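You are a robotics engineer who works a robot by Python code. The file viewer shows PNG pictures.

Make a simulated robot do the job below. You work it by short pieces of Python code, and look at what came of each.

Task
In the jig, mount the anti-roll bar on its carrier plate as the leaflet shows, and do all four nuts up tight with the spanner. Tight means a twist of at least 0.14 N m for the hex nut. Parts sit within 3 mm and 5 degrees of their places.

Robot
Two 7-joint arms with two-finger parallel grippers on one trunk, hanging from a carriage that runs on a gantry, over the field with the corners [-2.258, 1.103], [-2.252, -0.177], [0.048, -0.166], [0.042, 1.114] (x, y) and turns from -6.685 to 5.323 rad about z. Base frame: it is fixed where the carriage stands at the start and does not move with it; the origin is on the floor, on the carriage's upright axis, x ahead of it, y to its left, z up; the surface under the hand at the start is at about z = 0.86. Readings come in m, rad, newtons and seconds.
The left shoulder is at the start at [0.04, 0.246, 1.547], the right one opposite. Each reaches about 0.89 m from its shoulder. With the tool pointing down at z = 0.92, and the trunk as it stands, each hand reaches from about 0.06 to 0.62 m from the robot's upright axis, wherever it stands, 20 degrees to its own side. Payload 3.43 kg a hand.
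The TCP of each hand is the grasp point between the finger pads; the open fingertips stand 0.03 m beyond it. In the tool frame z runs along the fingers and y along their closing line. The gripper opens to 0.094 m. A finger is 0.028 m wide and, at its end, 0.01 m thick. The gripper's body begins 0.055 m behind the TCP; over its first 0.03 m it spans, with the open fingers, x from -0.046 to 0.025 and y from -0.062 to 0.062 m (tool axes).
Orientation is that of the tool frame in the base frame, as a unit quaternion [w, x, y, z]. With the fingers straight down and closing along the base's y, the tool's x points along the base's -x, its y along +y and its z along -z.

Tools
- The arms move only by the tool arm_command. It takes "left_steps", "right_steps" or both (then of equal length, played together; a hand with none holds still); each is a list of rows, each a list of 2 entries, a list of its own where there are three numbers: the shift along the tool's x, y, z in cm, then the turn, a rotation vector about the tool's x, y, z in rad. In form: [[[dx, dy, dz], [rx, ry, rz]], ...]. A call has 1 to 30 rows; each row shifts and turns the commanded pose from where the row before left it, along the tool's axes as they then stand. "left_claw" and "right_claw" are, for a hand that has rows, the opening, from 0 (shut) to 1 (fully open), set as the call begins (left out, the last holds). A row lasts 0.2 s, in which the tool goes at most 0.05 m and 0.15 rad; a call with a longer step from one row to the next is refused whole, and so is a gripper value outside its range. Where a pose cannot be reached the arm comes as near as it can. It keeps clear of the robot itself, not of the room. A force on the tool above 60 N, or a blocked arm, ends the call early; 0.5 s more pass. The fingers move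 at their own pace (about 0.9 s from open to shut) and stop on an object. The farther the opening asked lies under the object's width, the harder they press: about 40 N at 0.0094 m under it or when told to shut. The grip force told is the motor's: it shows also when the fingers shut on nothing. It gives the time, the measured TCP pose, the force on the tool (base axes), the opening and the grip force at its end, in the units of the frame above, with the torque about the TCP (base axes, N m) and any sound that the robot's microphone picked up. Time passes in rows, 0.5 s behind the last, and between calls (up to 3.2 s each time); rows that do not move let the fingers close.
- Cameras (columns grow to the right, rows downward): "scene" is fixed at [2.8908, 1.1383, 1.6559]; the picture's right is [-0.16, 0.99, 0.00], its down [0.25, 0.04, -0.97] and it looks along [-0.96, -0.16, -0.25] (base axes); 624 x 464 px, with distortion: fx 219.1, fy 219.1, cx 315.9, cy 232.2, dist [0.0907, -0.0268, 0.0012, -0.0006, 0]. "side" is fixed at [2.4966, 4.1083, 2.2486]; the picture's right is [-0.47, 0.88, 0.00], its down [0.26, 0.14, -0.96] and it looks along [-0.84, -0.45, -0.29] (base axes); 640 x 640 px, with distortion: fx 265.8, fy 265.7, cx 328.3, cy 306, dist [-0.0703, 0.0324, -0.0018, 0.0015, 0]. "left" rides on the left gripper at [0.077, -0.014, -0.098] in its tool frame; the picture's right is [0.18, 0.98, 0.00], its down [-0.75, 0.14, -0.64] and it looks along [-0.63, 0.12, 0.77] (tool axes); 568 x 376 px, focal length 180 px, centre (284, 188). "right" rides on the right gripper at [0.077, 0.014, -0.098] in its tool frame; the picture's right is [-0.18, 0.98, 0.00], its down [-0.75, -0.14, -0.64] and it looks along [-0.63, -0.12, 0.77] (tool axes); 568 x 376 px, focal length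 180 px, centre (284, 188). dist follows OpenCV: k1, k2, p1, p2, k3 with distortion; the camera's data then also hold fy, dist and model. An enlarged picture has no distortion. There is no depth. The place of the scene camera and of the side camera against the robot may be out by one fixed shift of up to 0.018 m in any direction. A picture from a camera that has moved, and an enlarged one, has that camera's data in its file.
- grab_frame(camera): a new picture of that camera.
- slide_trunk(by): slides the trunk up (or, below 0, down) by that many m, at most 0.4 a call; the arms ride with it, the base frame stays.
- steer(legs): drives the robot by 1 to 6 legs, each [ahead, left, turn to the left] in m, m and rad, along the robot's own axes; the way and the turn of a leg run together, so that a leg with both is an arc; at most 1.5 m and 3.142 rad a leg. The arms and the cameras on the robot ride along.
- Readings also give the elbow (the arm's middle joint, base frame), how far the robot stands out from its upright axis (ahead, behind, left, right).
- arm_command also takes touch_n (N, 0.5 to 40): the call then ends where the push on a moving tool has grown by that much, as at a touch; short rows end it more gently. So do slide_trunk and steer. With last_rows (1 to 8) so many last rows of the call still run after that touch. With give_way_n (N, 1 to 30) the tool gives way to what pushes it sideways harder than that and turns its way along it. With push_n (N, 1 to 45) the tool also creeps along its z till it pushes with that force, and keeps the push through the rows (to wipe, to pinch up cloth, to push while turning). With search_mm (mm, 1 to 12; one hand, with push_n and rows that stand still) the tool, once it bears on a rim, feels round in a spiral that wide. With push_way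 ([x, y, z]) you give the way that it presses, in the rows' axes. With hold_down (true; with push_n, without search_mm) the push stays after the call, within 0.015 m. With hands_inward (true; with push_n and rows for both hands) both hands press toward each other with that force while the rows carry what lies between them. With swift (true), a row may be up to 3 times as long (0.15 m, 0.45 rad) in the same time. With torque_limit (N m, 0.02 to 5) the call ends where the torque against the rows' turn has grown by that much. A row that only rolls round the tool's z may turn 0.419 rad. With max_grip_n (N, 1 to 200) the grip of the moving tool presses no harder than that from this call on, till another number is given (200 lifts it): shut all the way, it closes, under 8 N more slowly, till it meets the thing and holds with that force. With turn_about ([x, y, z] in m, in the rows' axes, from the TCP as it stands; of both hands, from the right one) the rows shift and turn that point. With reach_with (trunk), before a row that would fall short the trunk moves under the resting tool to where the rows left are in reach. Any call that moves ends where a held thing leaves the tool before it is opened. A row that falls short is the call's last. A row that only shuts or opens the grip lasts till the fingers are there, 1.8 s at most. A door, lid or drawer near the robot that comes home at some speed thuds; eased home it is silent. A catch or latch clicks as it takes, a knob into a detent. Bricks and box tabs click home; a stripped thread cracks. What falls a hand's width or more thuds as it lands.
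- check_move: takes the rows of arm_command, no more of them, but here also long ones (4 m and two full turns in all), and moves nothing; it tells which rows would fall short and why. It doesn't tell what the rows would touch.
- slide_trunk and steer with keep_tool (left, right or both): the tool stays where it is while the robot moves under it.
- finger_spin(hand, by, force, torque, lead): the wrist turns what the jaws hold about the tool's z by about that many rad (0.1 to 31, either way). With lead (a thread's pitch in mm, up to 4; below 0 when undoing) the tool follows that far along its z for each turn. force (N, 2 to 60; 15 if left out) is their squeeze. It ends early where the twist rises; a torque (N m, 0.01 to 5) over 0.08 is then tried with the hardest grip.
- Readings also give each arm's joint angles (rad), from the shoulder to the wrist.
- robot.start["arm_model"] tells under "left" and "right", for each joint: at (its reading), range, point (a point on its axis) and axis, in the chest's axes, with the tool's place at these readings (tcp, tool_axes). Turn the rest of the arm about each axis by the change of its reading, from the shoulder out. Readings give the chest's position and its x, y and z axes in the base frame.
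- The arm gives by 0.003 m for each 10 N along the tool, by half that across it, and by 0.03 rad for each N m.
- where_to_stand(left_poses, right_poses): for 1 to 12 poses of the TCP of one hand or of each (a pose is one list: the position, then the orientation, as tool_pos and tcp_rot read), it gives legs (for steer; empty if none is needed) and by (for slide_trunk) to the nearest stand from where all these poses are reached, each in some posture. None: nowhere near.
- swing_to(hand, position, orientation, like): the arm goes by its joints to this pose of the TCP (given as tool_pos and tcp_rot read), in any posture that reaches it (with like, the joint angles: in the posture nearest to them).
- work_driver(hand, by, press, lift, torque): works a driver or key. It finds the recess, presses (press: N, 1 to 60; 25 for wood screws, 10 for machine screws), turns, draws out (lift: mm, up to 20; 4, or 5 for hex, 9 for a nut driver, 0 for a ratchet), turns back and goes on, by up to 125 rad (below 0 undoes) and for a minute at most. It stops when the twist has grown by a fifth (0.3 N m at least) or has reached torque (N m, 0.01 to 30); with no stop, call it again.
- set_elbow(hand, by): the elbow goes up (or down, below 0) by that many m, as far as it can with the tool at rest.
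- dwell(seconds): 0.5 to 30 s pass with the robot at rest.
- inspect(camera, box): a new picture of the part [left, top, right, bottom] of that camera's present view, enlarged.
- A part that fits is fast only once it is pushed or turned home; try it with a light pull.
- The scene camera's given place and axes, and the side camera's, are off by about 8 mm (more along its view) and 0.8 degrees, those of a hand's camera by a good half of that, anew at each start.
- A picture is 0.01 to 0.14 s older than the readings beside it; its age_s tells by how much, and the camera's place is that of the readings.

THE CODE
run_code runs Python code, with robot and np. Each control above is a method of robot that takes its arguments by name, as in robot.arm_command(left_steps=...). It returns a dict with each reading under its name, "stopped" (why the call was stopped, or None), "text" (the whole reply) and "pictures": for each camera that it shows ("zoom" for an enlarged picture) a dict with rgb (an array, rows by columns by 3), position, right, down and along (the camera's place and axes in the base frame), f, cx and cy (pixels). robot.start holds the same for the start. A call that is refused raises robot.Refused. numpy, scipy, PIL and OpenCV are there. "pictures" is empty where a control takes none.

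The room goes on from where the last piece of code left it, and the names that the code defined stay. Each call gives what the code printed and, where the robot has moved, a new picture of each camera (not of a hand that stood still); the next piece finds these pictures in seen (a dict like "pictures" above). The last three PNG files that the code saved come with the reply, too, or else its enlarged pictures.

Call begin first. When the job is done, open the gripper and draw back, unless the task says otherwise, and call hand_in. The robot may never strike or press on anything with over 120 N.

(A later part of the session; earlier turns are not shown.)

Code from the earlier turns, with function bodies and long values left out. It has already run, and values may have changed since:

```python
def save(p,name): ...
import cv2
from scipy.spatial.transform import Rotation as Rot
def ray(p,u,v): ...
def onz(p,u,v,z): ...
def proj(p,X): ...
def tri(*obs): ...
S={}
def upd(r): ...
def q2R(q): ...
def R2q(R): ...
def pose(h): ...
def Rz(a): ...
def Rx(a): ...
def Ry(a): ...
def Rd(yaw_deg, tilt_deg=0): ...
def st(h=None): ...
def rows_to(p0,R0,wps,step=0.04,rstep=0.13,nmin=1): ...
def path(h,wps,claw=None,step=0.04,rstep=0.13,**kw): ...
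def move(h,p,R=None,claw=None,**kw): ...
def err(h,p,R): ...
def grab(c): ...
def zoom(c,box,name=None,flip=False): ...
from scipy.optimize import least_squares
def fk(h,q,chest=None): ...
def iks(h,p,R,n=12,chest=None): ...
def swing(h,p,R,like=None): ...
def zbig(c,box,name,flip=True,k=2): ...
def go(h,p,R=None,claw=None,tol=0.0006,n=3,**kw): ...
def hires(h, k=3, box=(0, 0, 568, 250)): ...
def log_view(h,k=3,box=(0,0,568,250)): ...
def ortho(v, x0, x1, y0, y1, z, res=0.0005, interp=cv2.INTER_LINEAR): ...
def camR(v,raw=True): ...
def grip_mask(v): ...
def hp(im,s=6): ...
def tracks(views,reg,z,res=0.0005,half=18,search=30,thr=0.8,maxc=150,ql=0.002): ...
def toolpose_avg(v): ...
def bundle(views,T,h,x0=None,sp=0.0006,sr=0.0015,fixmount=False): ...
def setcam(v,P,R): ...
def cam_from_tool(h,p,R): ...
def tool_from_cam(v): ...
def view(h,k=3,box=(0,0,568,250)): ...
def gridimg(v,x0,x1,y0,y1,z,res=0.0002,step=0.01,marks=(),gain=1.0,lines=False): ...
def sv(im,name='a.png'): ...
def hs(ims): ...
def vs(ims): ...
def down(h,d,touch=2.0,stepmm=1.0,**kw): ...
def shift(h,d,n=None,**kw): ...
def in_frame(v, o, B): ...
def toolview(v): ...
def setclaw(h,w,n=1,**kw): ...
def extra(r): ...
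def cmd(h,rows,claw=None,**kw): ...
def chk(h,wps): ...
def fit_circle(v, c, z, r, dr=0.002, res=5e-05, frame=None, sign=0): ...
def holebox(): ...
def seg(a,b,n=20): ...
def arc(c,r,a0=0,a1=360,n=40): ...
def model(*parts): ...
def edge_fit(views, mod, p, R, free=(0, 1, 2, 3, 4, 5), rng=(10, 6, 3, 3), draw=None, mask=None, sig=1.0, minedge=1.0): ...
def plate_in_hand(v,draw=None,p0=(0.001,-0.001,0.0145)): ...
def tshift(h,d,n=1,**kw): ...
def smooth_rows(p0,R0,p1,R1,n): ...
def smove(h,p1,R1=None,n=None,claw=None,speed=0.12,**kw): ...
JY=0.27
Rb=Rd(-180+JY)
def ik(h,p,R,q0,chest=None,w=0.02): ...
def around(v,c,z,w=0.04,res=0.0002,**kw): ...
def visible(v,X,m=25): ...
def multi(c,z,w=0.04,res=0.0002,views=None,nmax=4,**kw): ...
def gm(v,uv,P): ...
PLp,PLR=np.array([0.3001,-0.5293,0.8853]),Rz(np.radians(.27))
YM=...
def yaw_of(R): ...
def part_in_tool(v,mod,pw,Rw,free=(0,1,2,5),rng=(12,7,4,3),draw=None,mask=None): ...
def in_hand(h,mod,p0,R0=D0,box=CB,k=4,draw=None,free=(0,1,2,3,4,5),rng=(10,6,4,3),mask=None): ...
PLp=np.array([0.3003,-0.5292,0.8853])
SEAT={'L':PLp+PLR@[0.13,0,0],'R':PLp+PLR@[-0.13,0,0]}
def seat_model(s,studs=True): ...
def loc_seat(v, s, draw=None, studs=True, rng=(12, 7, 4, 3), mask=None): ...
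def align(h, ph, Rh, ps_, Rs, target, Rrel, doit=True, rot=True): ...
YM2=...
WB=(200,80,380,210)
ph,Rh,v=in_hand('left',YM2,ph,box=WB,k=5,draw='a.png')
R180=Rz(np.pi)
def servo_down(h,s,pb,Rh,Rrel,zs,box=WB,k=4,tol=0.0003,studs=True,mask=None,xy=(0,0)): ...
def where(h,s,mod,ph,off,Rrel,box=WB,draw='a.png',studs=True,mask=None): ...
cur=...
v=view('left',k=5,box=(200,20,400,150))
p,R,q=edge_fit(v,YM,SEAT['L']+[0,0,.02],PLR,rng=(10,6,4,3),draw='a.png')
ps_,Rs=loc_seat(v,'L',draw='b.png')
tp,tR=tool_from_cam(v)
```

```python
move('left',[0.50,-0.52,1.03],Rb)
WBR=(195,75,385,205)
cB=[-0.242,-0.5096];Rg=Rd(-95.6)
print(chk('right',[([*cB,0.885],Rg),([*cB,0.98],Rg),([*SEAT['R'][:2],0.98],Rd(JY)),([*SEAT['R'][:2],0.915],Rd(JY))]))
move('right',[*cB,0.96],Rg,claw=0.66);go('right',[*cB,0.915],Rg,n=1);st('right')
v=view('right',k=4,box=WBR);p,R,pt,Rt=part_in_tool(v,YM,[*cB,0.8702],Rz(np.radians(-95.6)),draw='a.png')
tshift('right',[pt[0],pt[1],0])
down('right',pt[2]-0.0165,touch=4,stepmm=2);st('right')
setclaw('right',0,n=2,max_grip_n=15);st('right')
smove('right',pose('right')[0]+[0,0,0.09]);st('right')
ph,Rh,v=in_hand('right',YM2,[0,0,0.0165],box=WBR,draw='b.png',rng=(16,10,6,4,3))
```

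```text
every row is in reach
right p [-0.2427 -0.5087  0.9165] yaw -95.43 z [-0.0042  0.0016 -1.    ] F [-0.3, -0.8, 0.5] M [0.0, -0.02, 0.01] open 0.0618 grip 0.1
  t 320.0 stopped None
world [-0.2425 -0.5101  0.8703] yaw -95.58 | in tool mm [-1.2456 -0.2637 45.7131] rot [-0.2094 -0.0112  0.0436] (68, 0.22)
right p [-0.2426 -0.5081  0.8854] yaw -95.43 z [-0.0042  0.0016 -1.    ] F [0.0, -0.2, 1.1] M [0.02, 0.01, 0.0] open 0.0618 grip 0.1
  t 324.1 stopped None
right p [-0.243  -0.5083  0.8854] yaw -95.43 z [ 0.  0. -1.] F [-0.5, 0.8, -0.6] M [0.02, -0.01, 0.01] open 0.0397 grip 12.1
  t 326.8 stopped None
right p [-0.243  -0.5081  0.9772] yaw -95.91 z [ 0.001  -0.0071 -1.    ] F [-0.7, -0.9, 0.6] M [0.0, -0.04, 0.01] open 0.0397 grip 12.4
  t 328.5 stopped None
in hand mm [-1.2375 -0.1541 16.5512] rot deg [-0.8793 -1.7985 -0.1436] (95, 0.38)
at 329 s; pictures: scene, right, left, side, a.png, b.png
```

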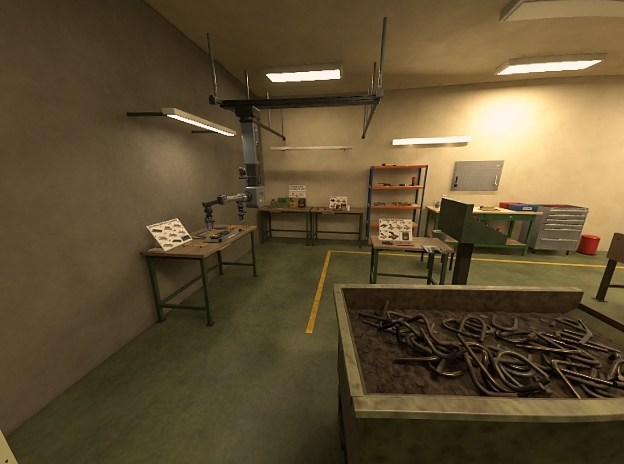

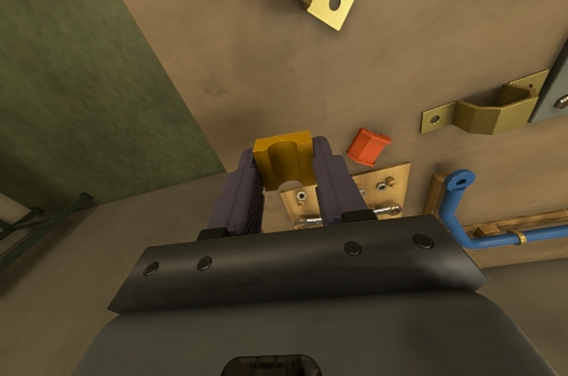

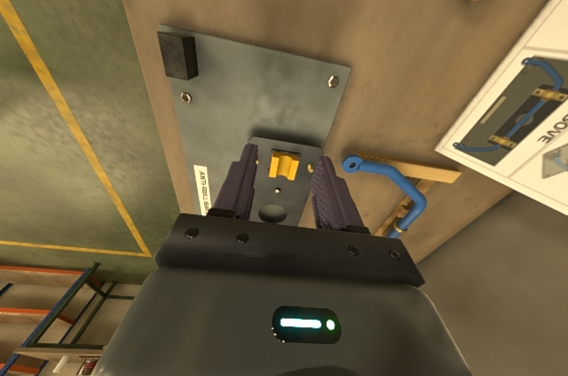

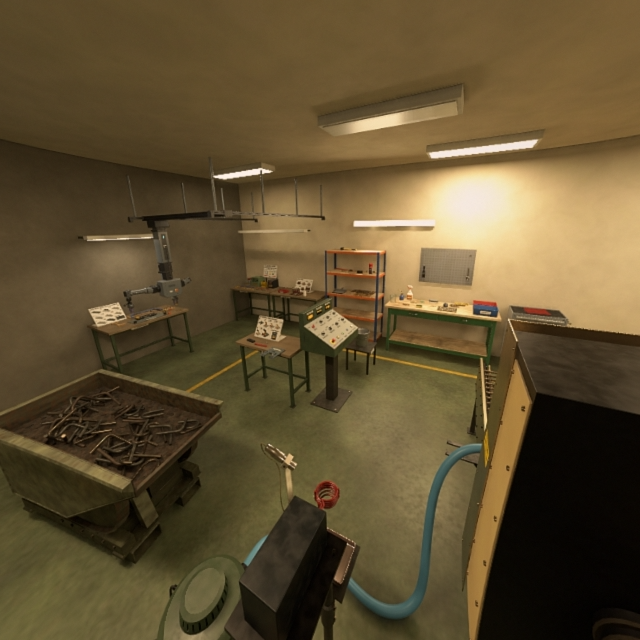

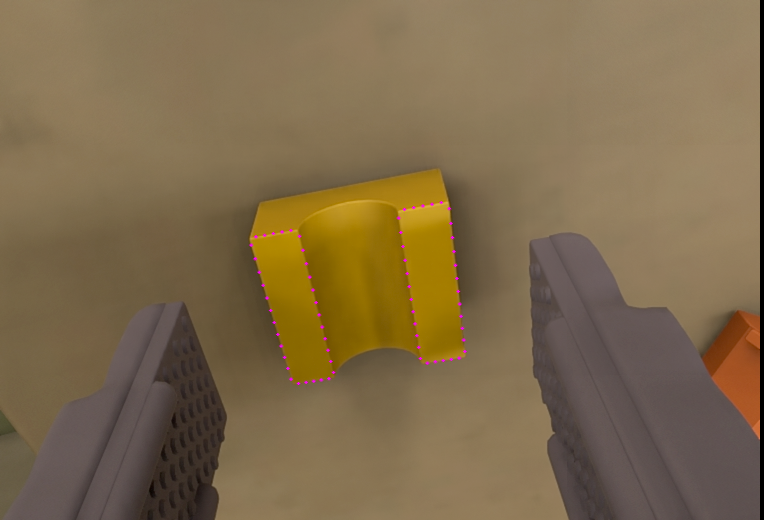

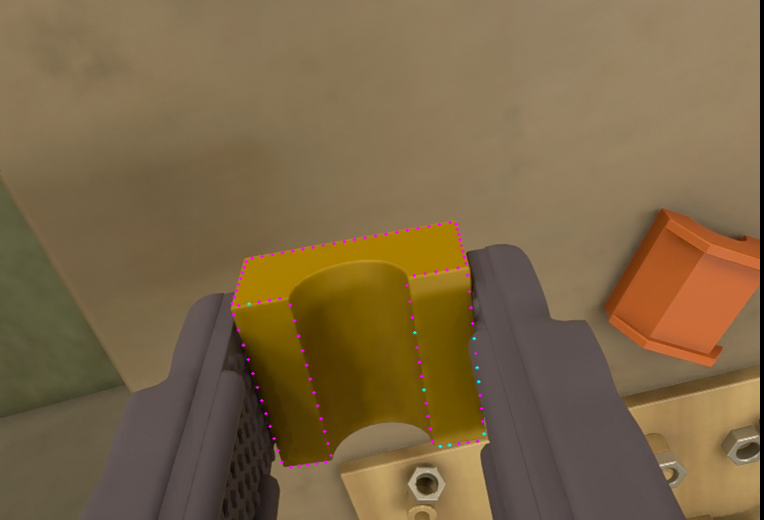

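```python
R0_=Rd(JY)
smove('right',[*SEAT['R'][:2],0.975],R0_,speed=0.25)
go('right',[*SEAT['R'][:2],0.935],R0_,n=1);st('right')
ph,Rh,v=in_hand('right',YM2,ph,box=WBR,k=5,draw='a.png',free=(0,1,2,5))
ps_,Rs=loc_seat(v,'R',draw='b.png');pb=ph+Rh@[0,0,-0.02]
align('right',pb,Rh,ps_,Rs,[0.0004,0,0.008],np.eye(3),rot=True)
cur,v=servo_down('right','R',pb,Rh,np.eye(3),[0.0058],box=WBR,xy=np.array([0.0004,0]),tol=0.0004)
r=down('right',0.008,touch=3,stepmm=0.7);st('right')
v=view('right',k=4,box=WBR);ps_,Rs=loc_seat(v,'R',draw='b.png');cur=align('right',pb,Rh,ps_,Rs,[0,0,0],np.eye(3),doit=False)
```

```text
right p [ 0.1689 -0.5306  0.9353] yaw -0.00 z [ 0.004  0.    -1.   ] F [0.1, 1.0, -0.4] M [0.03, 0.01, -0.03] open 0.0397 grip 12.1
  t 334.1 stopped None
in hand mm [-0.9421  0.1214 15.8489] rot deg [0.     0.     0.1602] (88, 0.41)
seat err mm [ 0.7753 -0.8359 -0.0016] yaw 0.12 (100, 0.31)
part in seat frame mm [-0.7057 -0.0256 13.972 ] rot needed deg (tool axes) [-0.1162  0.1876 -0.1724]
seat err mm [ 0.8452 -0.2275  0.2327] yaw 0.03 (101, 0.24)
part in seat frame mm [ 1.1558 -0.0275  8.3674] rot needed deg (tool axes) [-0.0542  0.2355 -0.066 ]
seat err mm [ 0.8443 -0.5569  0.1881] yaw 0.07 (94, 0.24)
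part in seat frame mm [-0.0816 -0.1722  5.2054] rot needed deg (tool axes) [-0.0875  0.2076 -0.0811]
seat err mm [ 0.3076 -0.3478 -0.1378] yaw 0.09 (97, 0.17)
part in seat frame mm [ 0.7336 -0.8989  5.1694] rot needed deg (tool axes) [-0.0432  0.1815 -0.0984]
seat err mm [ 1.0783 -0.3415  0.2313] yaw 0.10 (97, 0.28)
  at [ 0.2945 -0.0892  5.1064]
   >> stopped in row 3 (right hand): the force on the tool changed by as much as was asked; the commanded pose now lies on the row's line, as far along as the tool got
right p [ 0.1682 -0.5313  0.9265] yaw -0.00 z [ 0.004  0.    -1.   ] F [0.8, -0.2, -0.9] M [0.01, 0.02, 0.02] open 0.0397 grip 12.1
  t 337.6 stopped stopped in row 3 (right hand): the force on the tool changed by as much as was asked; the commanded pose now lies on the row's line, as far along as the tool got
seat err mm [-0.094  -1.0154  0.2409] yaw 0.02 (93, 0.25)
part in seat frame mm [-0.6069 -0.1578  4.4587] rot needed deg (tool axes) [-0.0743  0.1933 -0.1332]
at 338 s; pictures: scene, right, side, a.png, b.png
```

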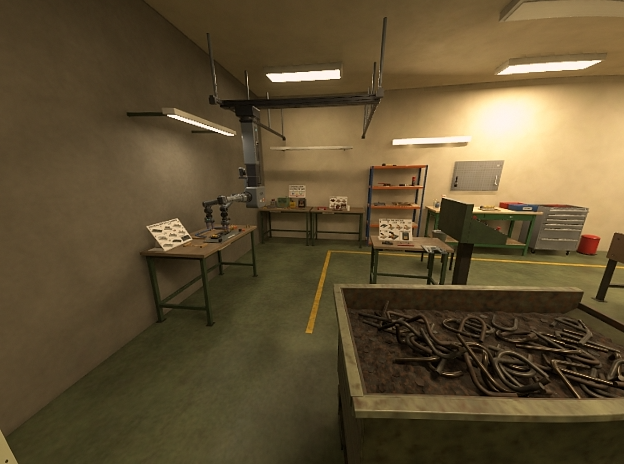

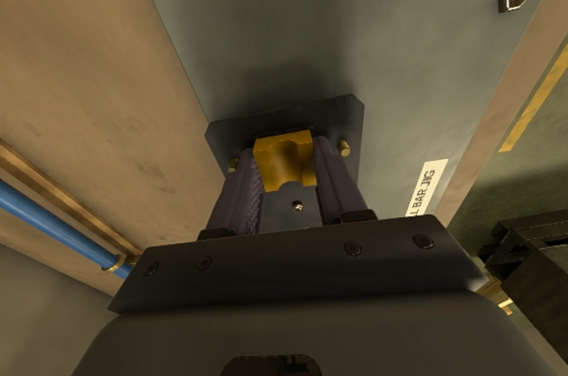

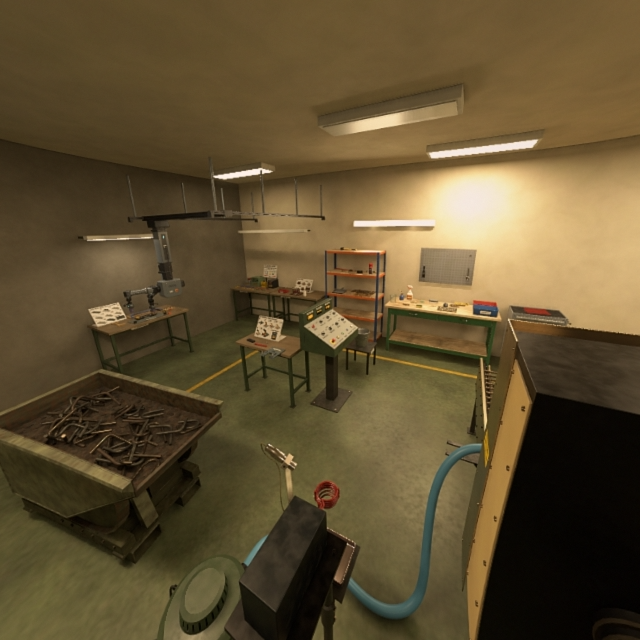

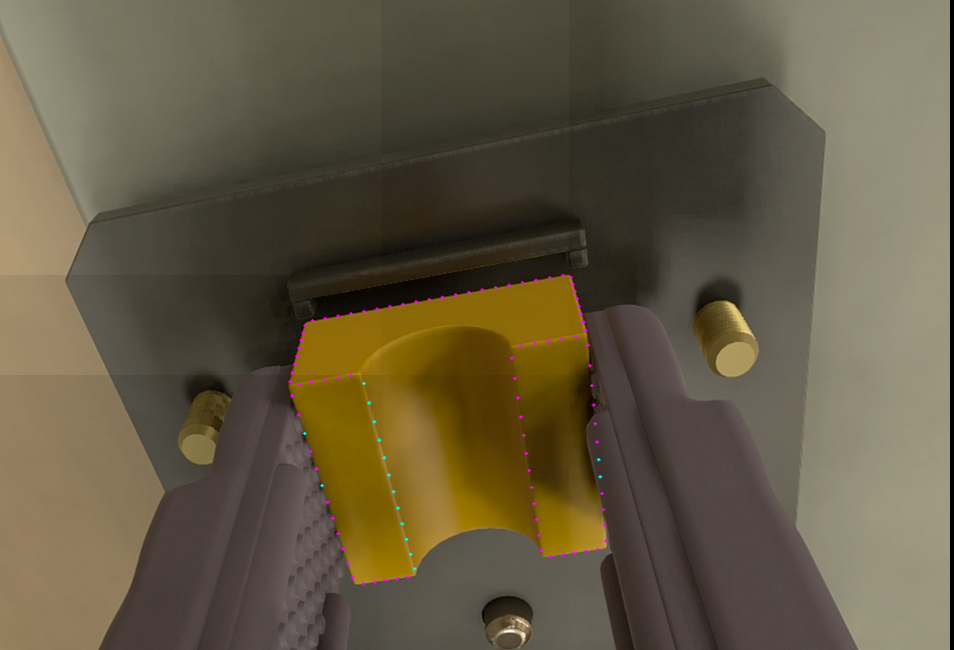

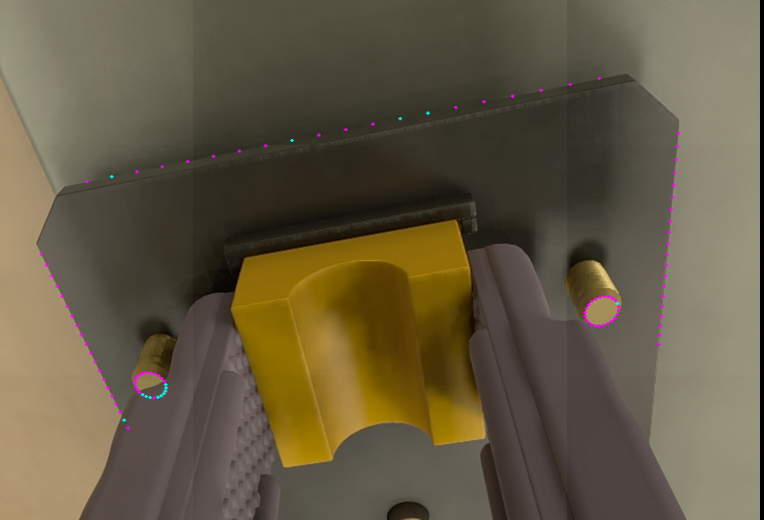

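```python
def cur_only(h,s,pb,box,studs=True,mask=None,draw='b.png'):
    v=view(h,k=4,box=box);ps_,Rs=loc_seat(v,s,draw=draw,studs=studs,mask=mask);c=Rs.T@(pb-ps_);print('   cur',c*1000);return c
shift('right',[0.0005,0,-0.0008],n=2);st('right');cur=cur_only('right','R',pb,WBR)
for i in range(5):
    if cur[2]<0.0034: break
    shift('right',[0.0005,-cur[1]*0.5,-0.0002],n=2);st('right');cur=cur_only('right','R',pb,WBR)
```

```text
right p [ 0.1692 -0.53    0.9256] yaw 0.11 z [ 0.004  0.    -1.   ] F [-0.1, 0.6, -0.7] M [-0.03, 0.01, -0.02] open 0.0397 grip 12.0
  t 338.3 stopped None
seat err mm [ 0.1133 -0.3162 -0.3423] yaw 0.09 (98, 0.25)
   cur [0.4446 0.1099 4.4114]
right p [ 0.1691 -0.5301  0.9256] yaw 0.11 z [ 0.004  0.    -1.   ] F [-0.7, 0.4, 0.1] M [-0.04, 0.02, -0.05] open 0.0397 grip 12.9
  t 338.8 stopped None
seat err mm [ 0.0301 -0.3901 -0.2768] yaw 0.08 (99, 0.21)
   cur [0.4561 0.1362 4.3163]
right p [ 0.1707 -0.5314  0.9242] yaw 0.34 z [-0.008 -0.    -1.   ] F [-0.8, -0.1, -0.4] M [-0.03, 0.05, -0.02] open 0.0397 grip 12.1
  t 339.7 stopped None
seat err mm [ 0.3487 -1.1211 -0.0694] yaw 0.16 (95, 0.23)
   cur [ 0.8465 -0.4365  3.1702]
at 340 s; pictures: scene, side, b.png
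```

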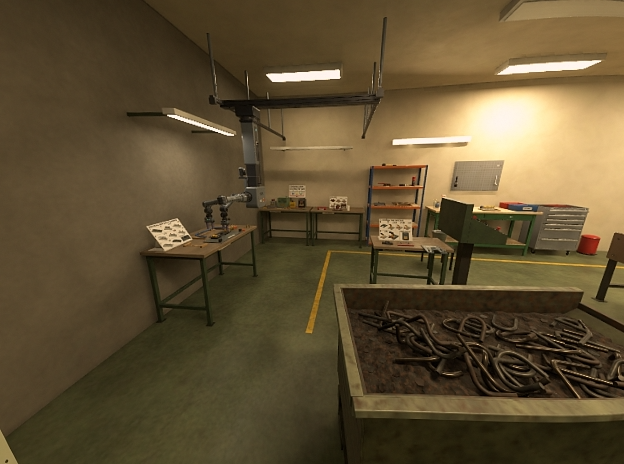

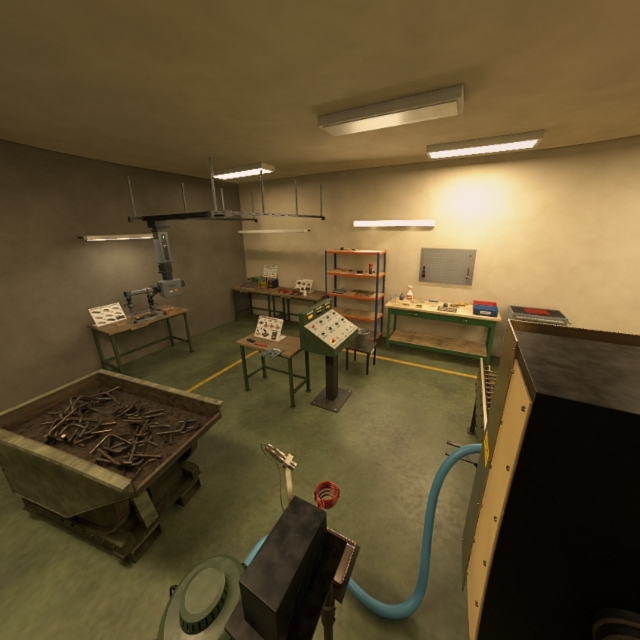

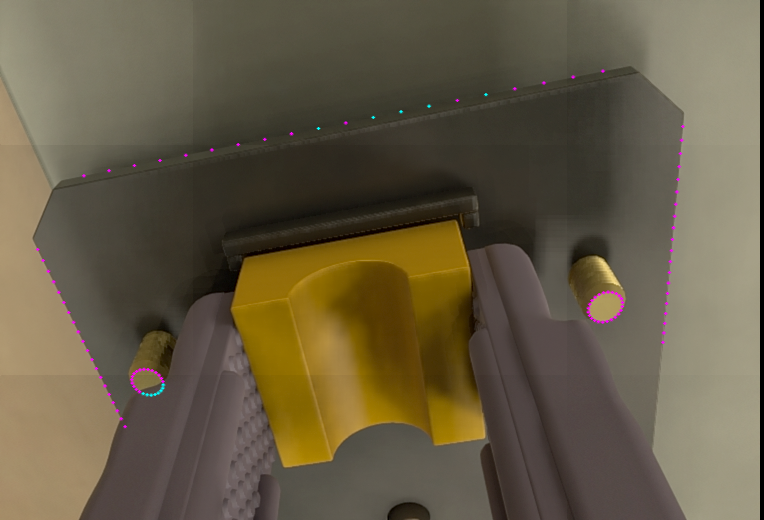

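```python
r=down('right',0.007,touch=5,stepmm=0.6);st('right');cur=cur_only('right','R',pb,WBR)
if cur[2]<0.001:
    setclaw('right',0.05,n=2);st('right')
    shift('right',[0,0,0.05],n=5)
    move('right',[0.20,-0.53,0.98],R0_);upd(robot.dwell(seconds=.5))
    v=view('right',k=5,box=(180,10,380,140))
    p,R,q=edge_fit(v,YM,SEAT['R']+[0,0,.02],PLR,rng=(10,6,4,3),draw='a.png');ps_,Rs=loc_seat(v,'R');tp,tR=tool_from_cam(v)
    print('bush top in seat frame',Rs.T@(tR.T@(p-tp)-ps_)*1000,np.degrees(Rot.from_matrix(Rs.T@tR.T@R).as_rotvec()),q)
```

```text
>> stopped in row 10 (right hand): the force on the tool changed by as much as was asked; the commanded pose now lies on the row's line, as far along as the tool got
right p [ 0.1708 -0.5316  0.921 ] yaw 0.23 z [-0.004 -0.    -1.   ] F [-1.3, -0.4, 1.5] M [-0.02, 0.04, 0.04] open 0.0397 grip 11.6
  t 342.1 stopped stopped in row 10 (right hand): the force on the tool changed by as much as was asked; the commanded pose now lies on the row's line, as far along as the tool got
seat err mm [ 1.0141 -0.5051 -0.0434] yaw 0.13 (92, 0.25)
   cur [ 0.8374 -0.3593 -0.5754]
right p [ 0.1725 -0.5311  0.9211] yaw 0.23 z [-0.004 -0.    -1.   ] F [0.5, -0.3, 0.0] M [0.02, 0.04, -0.03] open 0.0496 grip 0.1
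  t 343.1 stopped None
seat err mm [ 0.4843  0.1876 -0.0246] yaw 0.08 (106, 0.26)
bush top in seat frame [-2.2719 -0.2414 24.3338] [  6.8883 -11.5949   1.749 ] (61, 0.7)
at 346 s; pictures: scene, right, side, b.png, a.png
```

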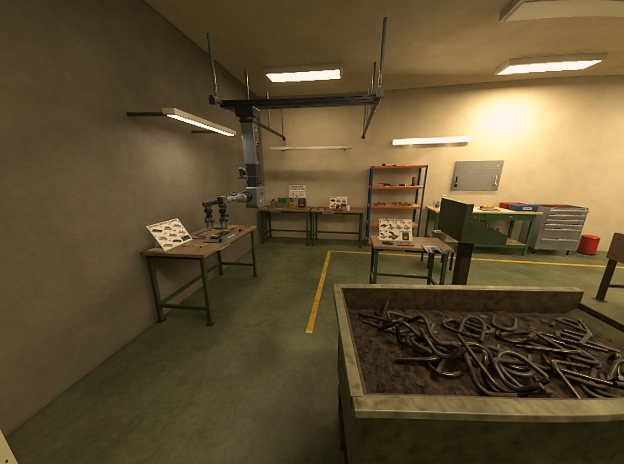

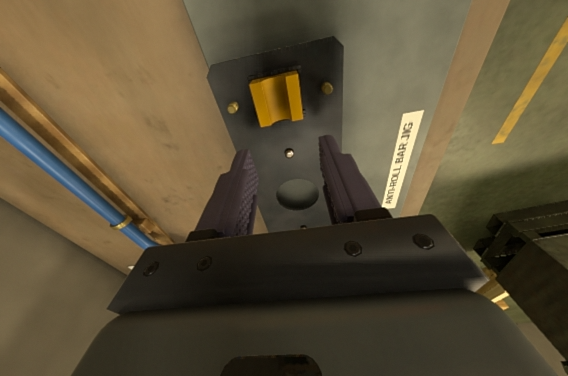

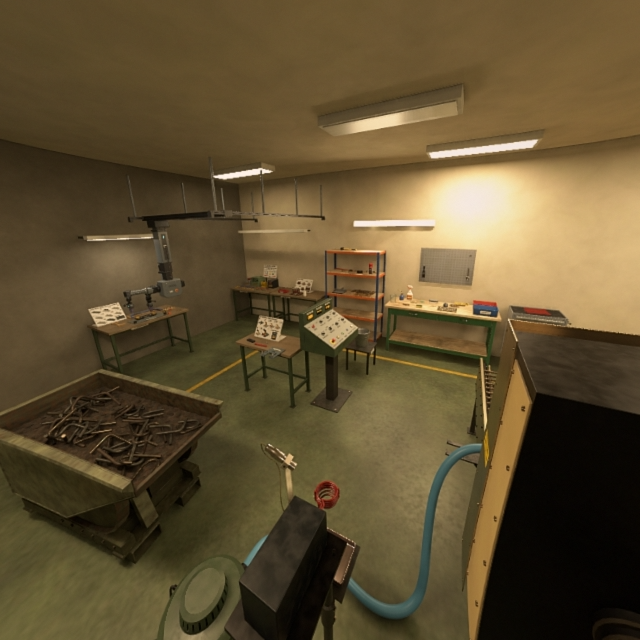

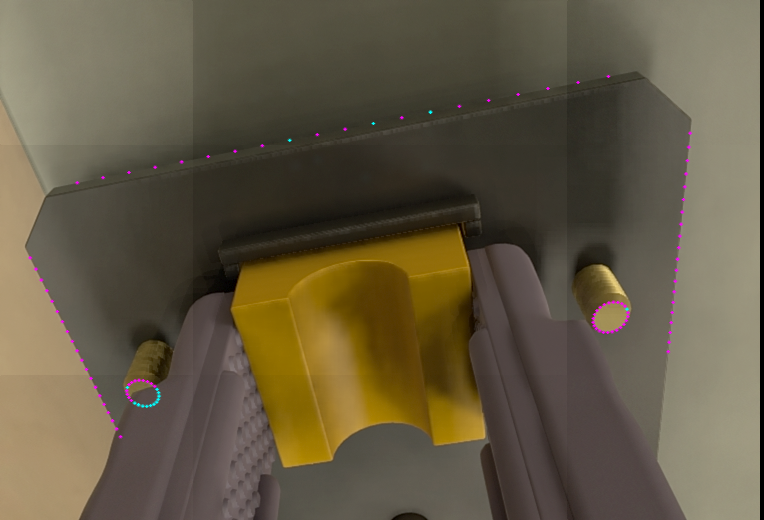

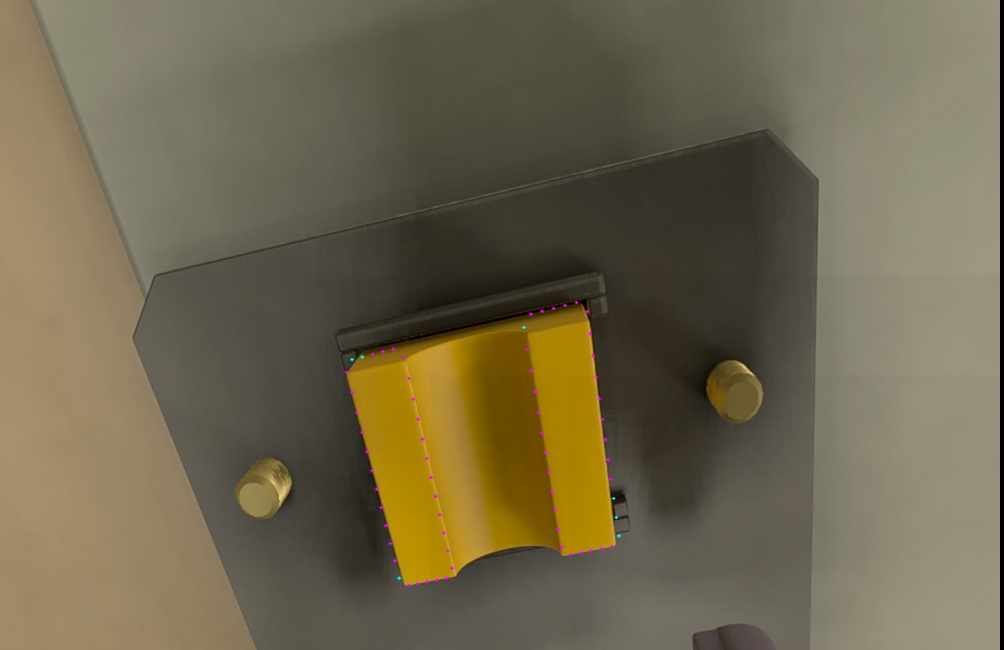

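```python
p,R,q=edge_fit(v,YM,tp+tR@(ps_+Rs@[0.0005,0,.02]),PLR,rng=(4,3,3));print('bush top in seat frame',Rs.T@(tR.T@(p-tp)-ps_)*1000,np.degrees(Rot.from_matrix(Rs.T@tR.T@R).as_rotvec()),q)
move('right',[0.0,-0.55,1.02],Rd(-40),claw=1.0)
r=upd(robot.steer(legs=[[0.022,0.008,0]]));extra(r);print(S['robot x, y, heading'])
BV=[]
pl=[([0.42,-0.74,1.0],Rd(-110,10)),([0.30,-0.78,0.99],Rd(-100,15)),([0.40,-0.74,0.99],Rd(-180,0))]
pr=[([0.0,-0.75,1.0],Rd(-70,10)),([0.08,-0.78,0.99],Rd(-80,15)),([0.0,-0.74,0.99],Rd(0,0))]
print(chk('left',pl),chk('right',pr))
```

```text
bush top in seat frame [ 0.3705 -0.3131 19.8833] [-0.2104  0.6697  0.0041] (62, 0.19)
[0.0406, -0.1625, -1.542]
every row is in reach every row is in reach
at 349 s; pictures: scene, right, left, side
```

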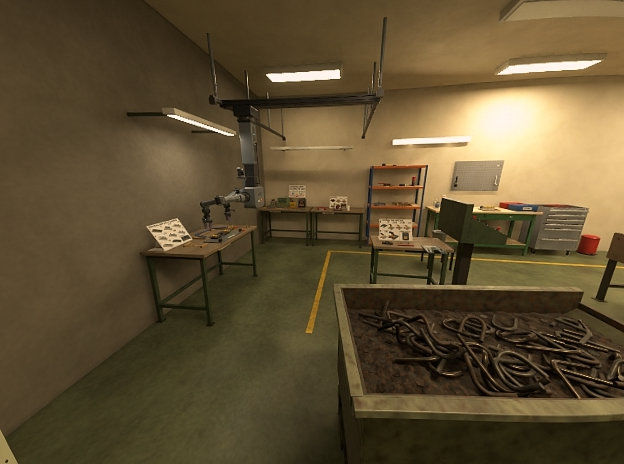

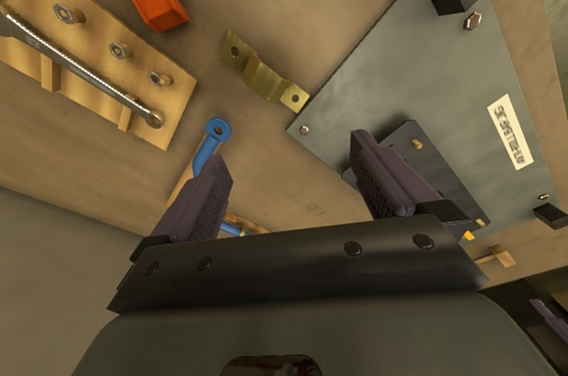

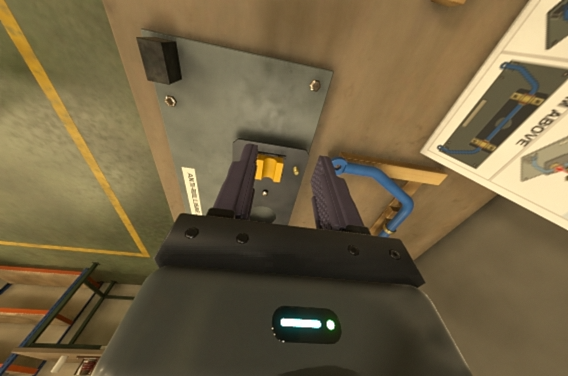

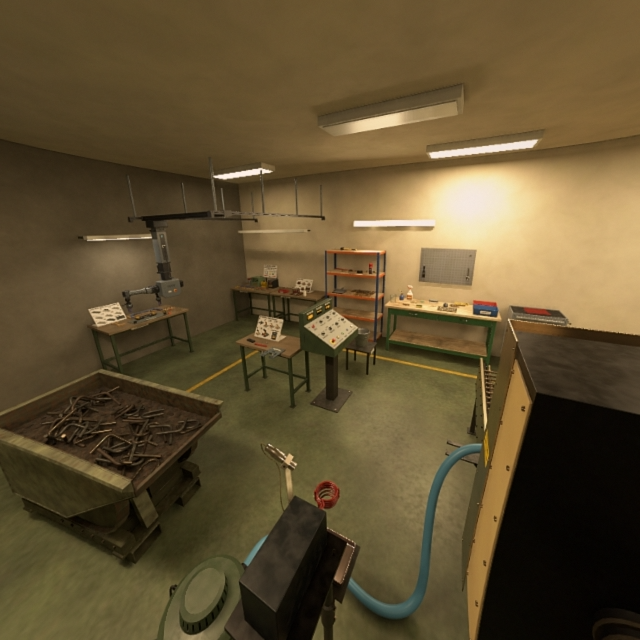

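```python
setclaw('left',0.094)
for p_,R_ in pl:
    move('left',p_,R_); upd(robot.dwell(seconds=0.5)); BV.append(view('left'))
move('left',[0.42,-0.70,1.0],Rd(-120))
for p_,R_ in pr:
    move('right',p_,R_); upd(robot.dwell(seconds=0.5)); BV.append(view('right'))
st()
sv(vs([gridimg(BV[i],0.15,0.52,-0.87,-0.62,0.88,0.0004) for i in(0,1)]),'a.png')
sv(vs([gridimg(BV[i],-0.12,0.25,-0.87,-0.62,0.88,0.0004) for i in(3,4)]),'b.png')
sv(hs([gridimg(BV[2],0.25,0.52,-0.87,-0.62,0.88,0.0004),gridimg(BV[5],-0.12,0.15,-0.87,-0.62,0.88,0.0004)]),'c.png')
```

```text
left p [ 0.4198 -0.7013  1.0011] yaw -120.16 z [-0.0035 -0.002  -1.    ] F [-0.5, 0.4, -0.5] M [-0.02, 0.02, -0.01] open 0.0938 grip 0.0
right p [-0.0024 -0.7418  0.9878] yaw -0.23 z [ 0.004 -0.    -1.   ] F [-1.0, -0.5, 0.5] M [-0.03, 0.0, -0.04] open 0.094 grip 0.1
  t 366.1 stopped None
at 366 s; pictures: scene, right, left, side, a.png, b.png, c.png
```

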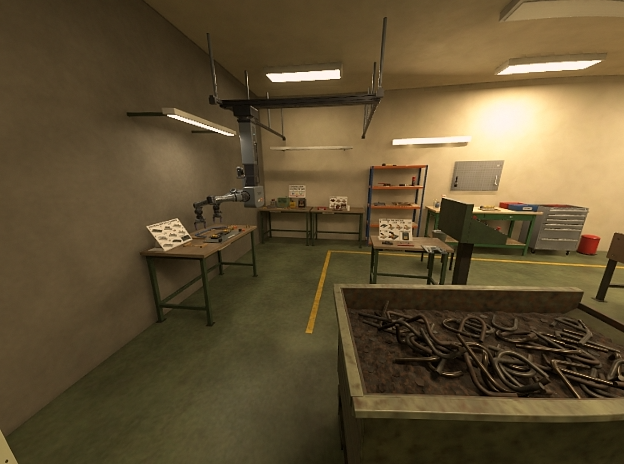

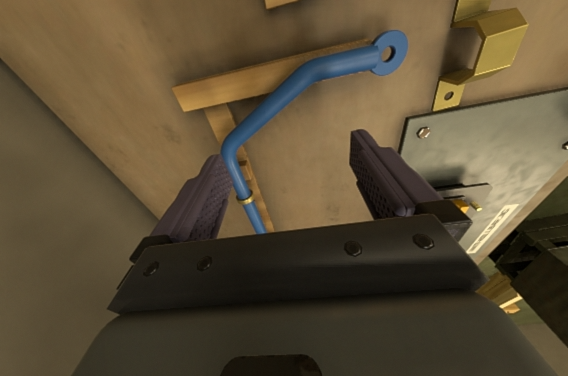

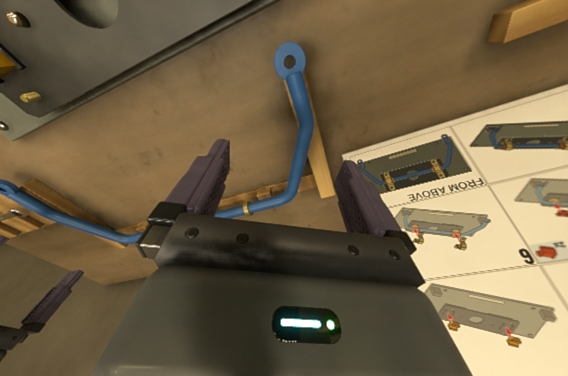

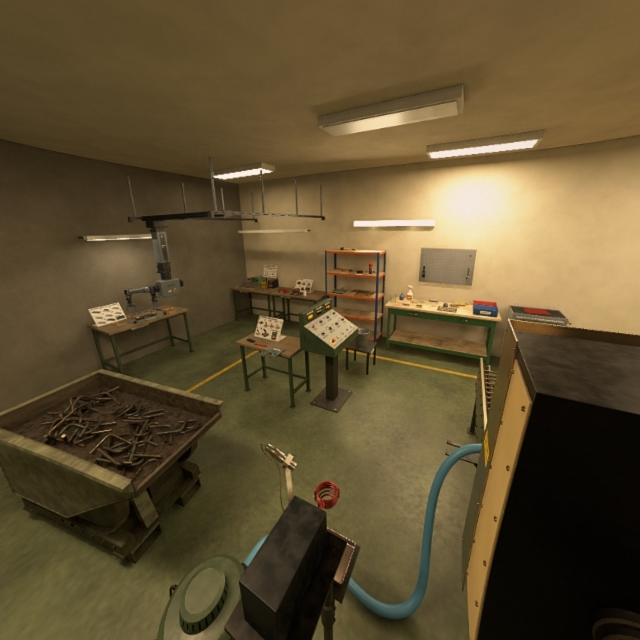

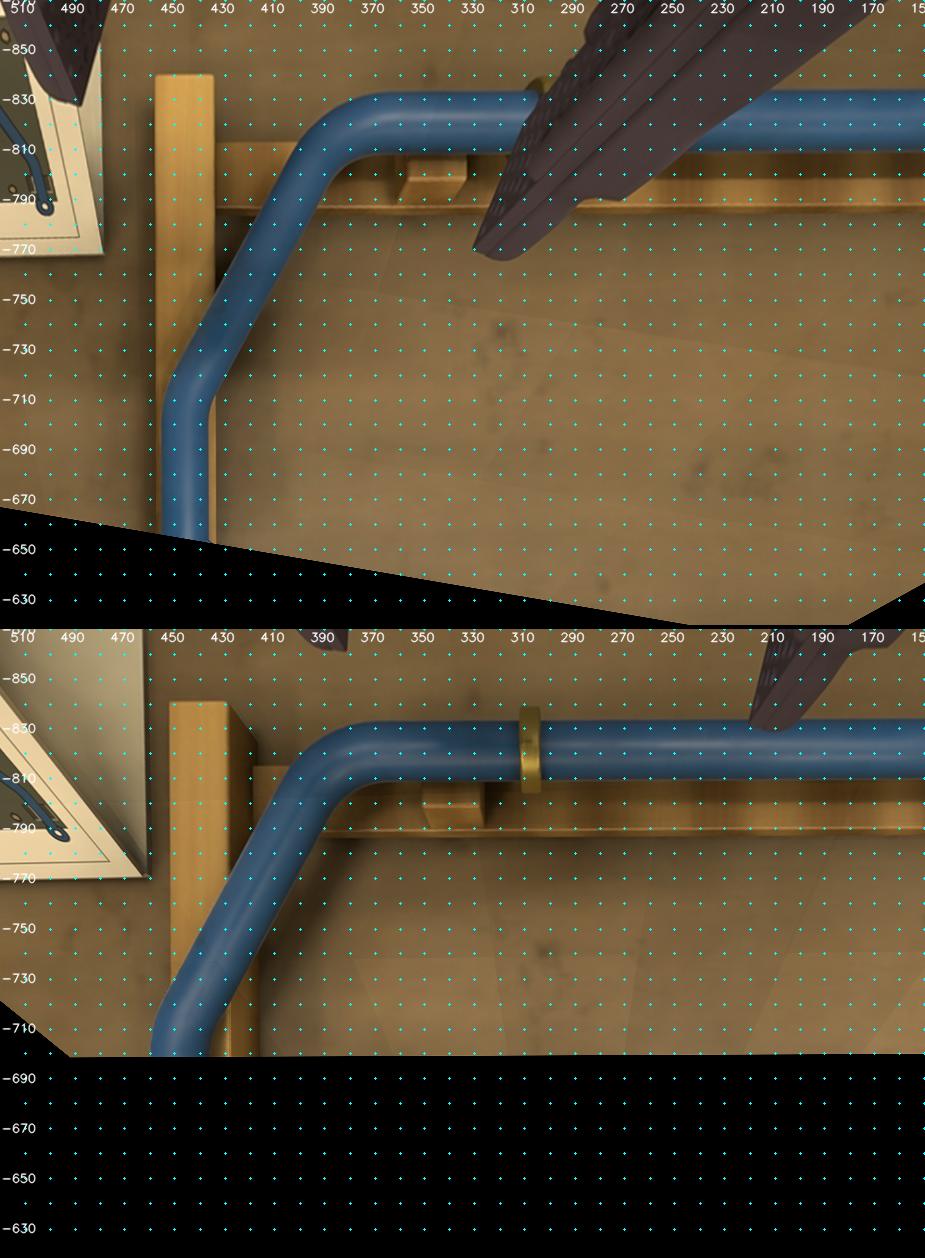

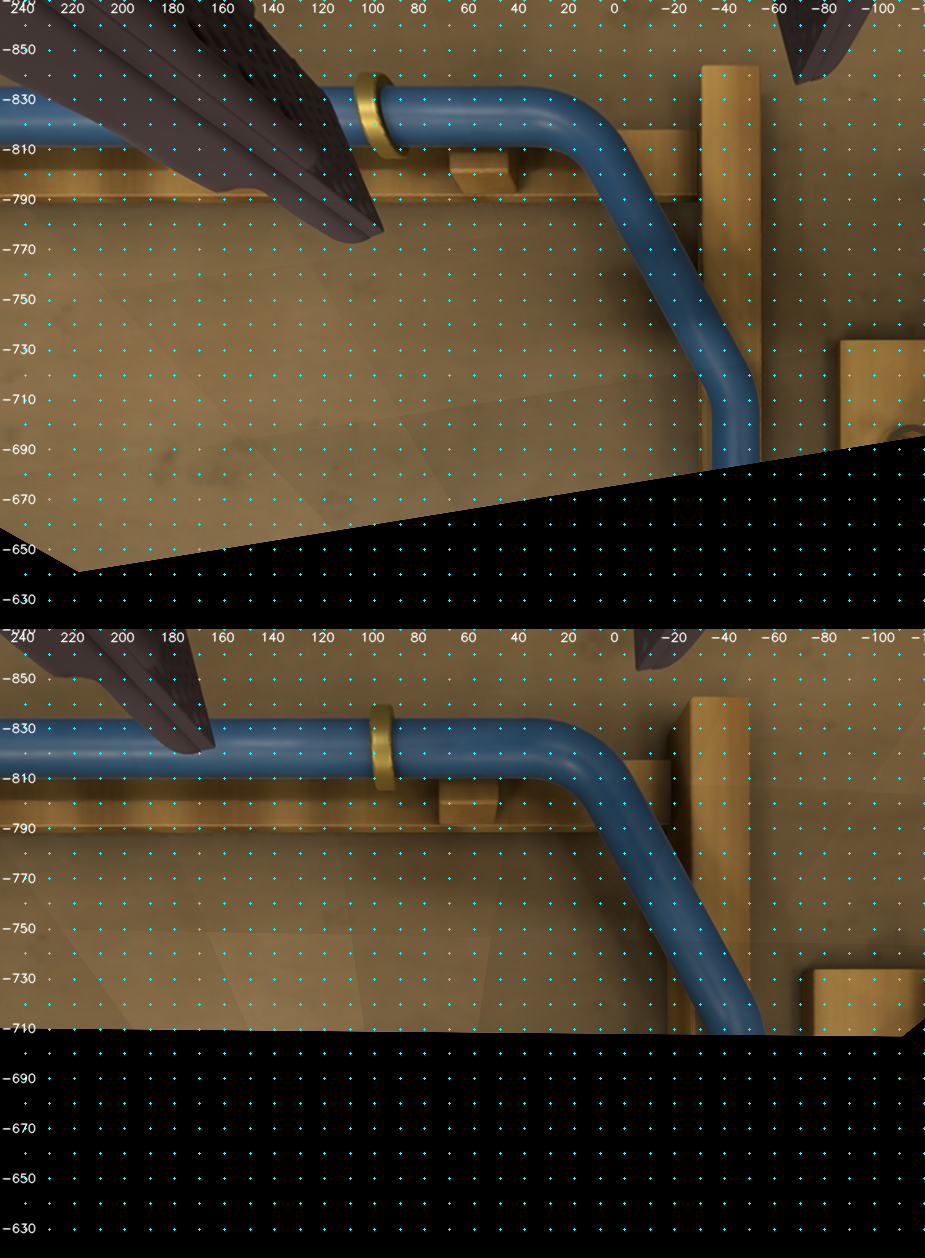

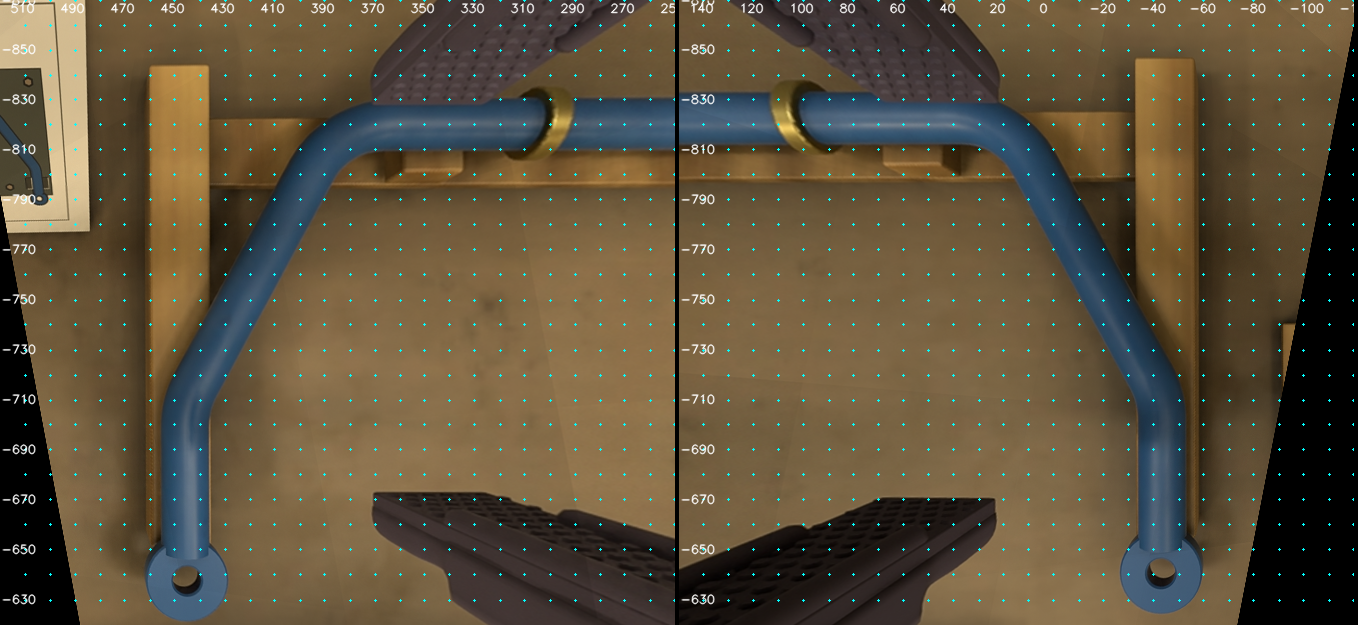

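```python
def edge_fit(views,mod,p,R,free=(0,1,2,3,4,5),rng=(10,6,3,3),draw=None,mask=None,sig=1.0,minedge=1.0,feat=None):
    p=np.array(p,float);R=np.array(R);free=list(free)
    if isinstance(views,dict): views=[views]
    G=[cv2.GaussianBlur(np.sqrt(v['rgb'].astype(np.float32))*16,(0,0),sig) for v in views]
    if feat is not None: G=[feat(g) for g in G]
    for rg in rng:
        obs=[];M=[mod(R.T@(v['position']-p)) if callable(mod) else mod for v in views]
        for v,g,(P0,T0) in zip(views,G,M):
            P=p+P0@R.T;uv=proj(v,P);t=proj(v,P+1e-4*T0@R.T)-uv;t/=np.linalg.norm(t,axis=1)[:,None];n=np.stack([-t[:,1],t[:,0]],1)
            ss=np.arange(-rg,rg+.01,.25);H,W=g.shape[:2]
            ok=(uv[:,0]>rg+3)&(uv[:,0]<W-rg-3)&(uv[:,1]>rg+3)&(uv[:,1]<H-rg-3)&((P-v['position'])@v['along']>0.02)
            if mask is not None: ok&=mask(v,uv,P)
            acc=0
            for tt in(-2,-1,0,1,2):
                q=np.clip(uv[:,None]+n[:,None]*ss[None,:,None]+tt*t[:,None],-1e4,1e4).astype(np.float32)
                acc=acc+cv2.remap(g,q[...,0],q[...,1],cv2.INTER_CUBIC)/5
            if acc.ndim==2: acc=acc[...,None]
            d=np.linalg.norm(acc[:,2:]-acc[:,:-2],axis=2)*2;k=d.argmax(1);ok&=(k>0)&(k<d.shape[1]-1)&(d.max(1)>minedge)
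            obs.append((ok,uv+n*ss[1:-1][k][:,None],n))
        def upd_(x):
            y=np.zeros(6);y[free]=x;return p+y[:3],Rot.from_rotvec(y[3:]).as_matrix()@R
        def f(x):
            p1,R1=upd_(x);return np.concatenate([((proj(v,p1+m[0]@R1.T)-e)*n).sum(1)[ok] for v,m,(ok,e,n) in zip(views,M,obs)])
        s=least_squares(lambda x:np.r_[f(x),x*10],np.zeros(len(free)),loss='cauchy',f_scale=max(0.5,rg/6),x_scale=1e-3);res=f(s.x);p,R=upd_(s.x)
    if draw:
        ims=[]
        for v,m,(ok,e,n) in zip(views,M,obs):
            im=np.ascontiguousarray((255*(v['rgb']/255.)**0.7).astype(np.uint8))
            for u,o in zip(proj(v,p+m[0]@R.T),ok):
                if np.all(np.abs(u)<1e4): cv2.circle(im,(int(u[0]*16),int(u[1]*16)),18,(255,0,255) if o else (0,255,255),-1,cv2.LINE_AA,4)
            ims.append(im)
        im=hs(ims) if sum(i.shape[1] for i in ims)<2000 else (vs(ims) if len(ims)<3 else vs([hs(ims[i:i+2]) for i in range(0,len(ims),2)]))
        if im.shape[1]>2000: im=cv2.resize(im,None,fx=1900/im.shape[1],fy=1900/im.shape[1],interpolation=cv2.INTER_AREA)
        sv(im,draw)
    return p,R,(len(res),round(float(np.median(np.abs(res))),2))
def cyl(a,b,r,C,n):
    P,T=seg(a,b,n);N=np.cross(T,P-C);N/=np.linalg.norm(N,axis=1)[:,None]
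    return np.vstack([P+r*N,P-r*N]),np.vstack([T,T])
def barmodel(r=0.0095,xc=0.185,xe=0.245,ye=0.110):
    def m(C):
        parts=[cyl([-.095,0,0],[.095,0,0],r,C,40)]
        for s in(1,-1):
            a=np.array([s*xc,0,0]);b=np.array([s*xe,ye,0])
            parts+=[cyl([s*.118,0,0],[s*.162,0,0],r,C,14),cyl(a+(b-a)*.2,a+(b-a)*.88,r,C,26),cyl([s*xe,ye+.015,0],[s*xe,.16,0],r,C,12)]
        return model(*parts)
    return m
blue=lambda g:(g[...,2]-g[...,0])
from scipy.optimize import minimize
Bp,BR=np.array([0.201,-0.820,0.883]),Rz(np.radians(0.27))
for prm in[(0.0095,.185,.245,.110),(0.009,.185,.245,.110),(0.01,.185,.245,.110),(0.0095,.186,.244,.110),(0.0095,.185,.245,.112),(0.0095,.184,.245,.110),(0.0095,.185,.244,.110)]:
    p,R,q=edge_fit(BV,barmodel(*prm),Bp,BR,rng=(12,8,4),mask=gm,feat=blue);print(prm,p,np.degrees(Rot.from_matrix(R).as_rotvec()),q)
```

```text
(0.0095, 0.185, 0.245, 0.11) [ 0.2016 -0.8199  0.8821] [-0.3195 -0.0049  0.2389] (994, 0.83)
(0.009, 0.185, 0.245, 0.11) [ 0.2018 -0.8198  0.8823] [-0.1181 -0.0664  0.3414] (992, 0.88)
(0.01, 0.185, 0.245, 0.11) [ 0.2017 -0.8212  0.8812] [ 0.2443 -0.1343  0.3224] (915, 1.38)
(0.0095, 0.186, 0.244, 0.11) [ 0.2014 -0.8202  0.8818] [ 0.1138 -0.115   0.2836] (964, 0.87)
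(0.0095, 0.185, 0.245, 0.112) [ 0.2015 -0.8208  0.8811] [0.6459 0.0078 0.2044] (987, 0.8)
(0.0095, 0.184, 0.245, 0.11) [ 0.2016 -0.8204  0.8815] [0.2518 0.0363 0.2257] (993, 0.86)
(0.0095, 0.185, 0.244, 0.11) [ 0.2014 -0.8208  0.881 ] [ 0.7673 -0.0321  0.2234] (977, 0.85)
at 366 s; pictures: none, as the robot has not moved
```

```python
Bp=np.array([0.2016,-0.8202,0.882]);BM=barmodel(0.0093)
GB={'left':np.array([0.2112,0.048,0]),'right':np.array([-0.2112,0.048,0])}
GR={'left':Rd(61.66),'right':Rd(118.9)}
GP={h:Bp+BR@GB[h] for h in GB};print(GP)
dest=PLp+[0,0,0.02]-Bp;print(dest)
for h,mid in(('left',[([0.41,-0.72,1.0],Rd(-210))]),('right',[])):
    g_=GP[h]+[0,0,0.0225]
    print(chk(h,mid+[(g_+[0,0,.06],GR[h]),(g_-[0,0,.005],GR[h]),(g_+[0,0,.08],GR[h]),(g_+dest+[0,0,.06],GR[h]),(g_+dest-[0,0,.005],GR[h])]))
```

```text
{'left': array([ 0.4126, -0.7712,  0.882 ]), 'right': array([-0.0098, -0.7732,  0.882 ])}
[0.0987 0.291  0.0233]
every row is in reach
every row is in reach
at 366 s; pictures: scene, side
```

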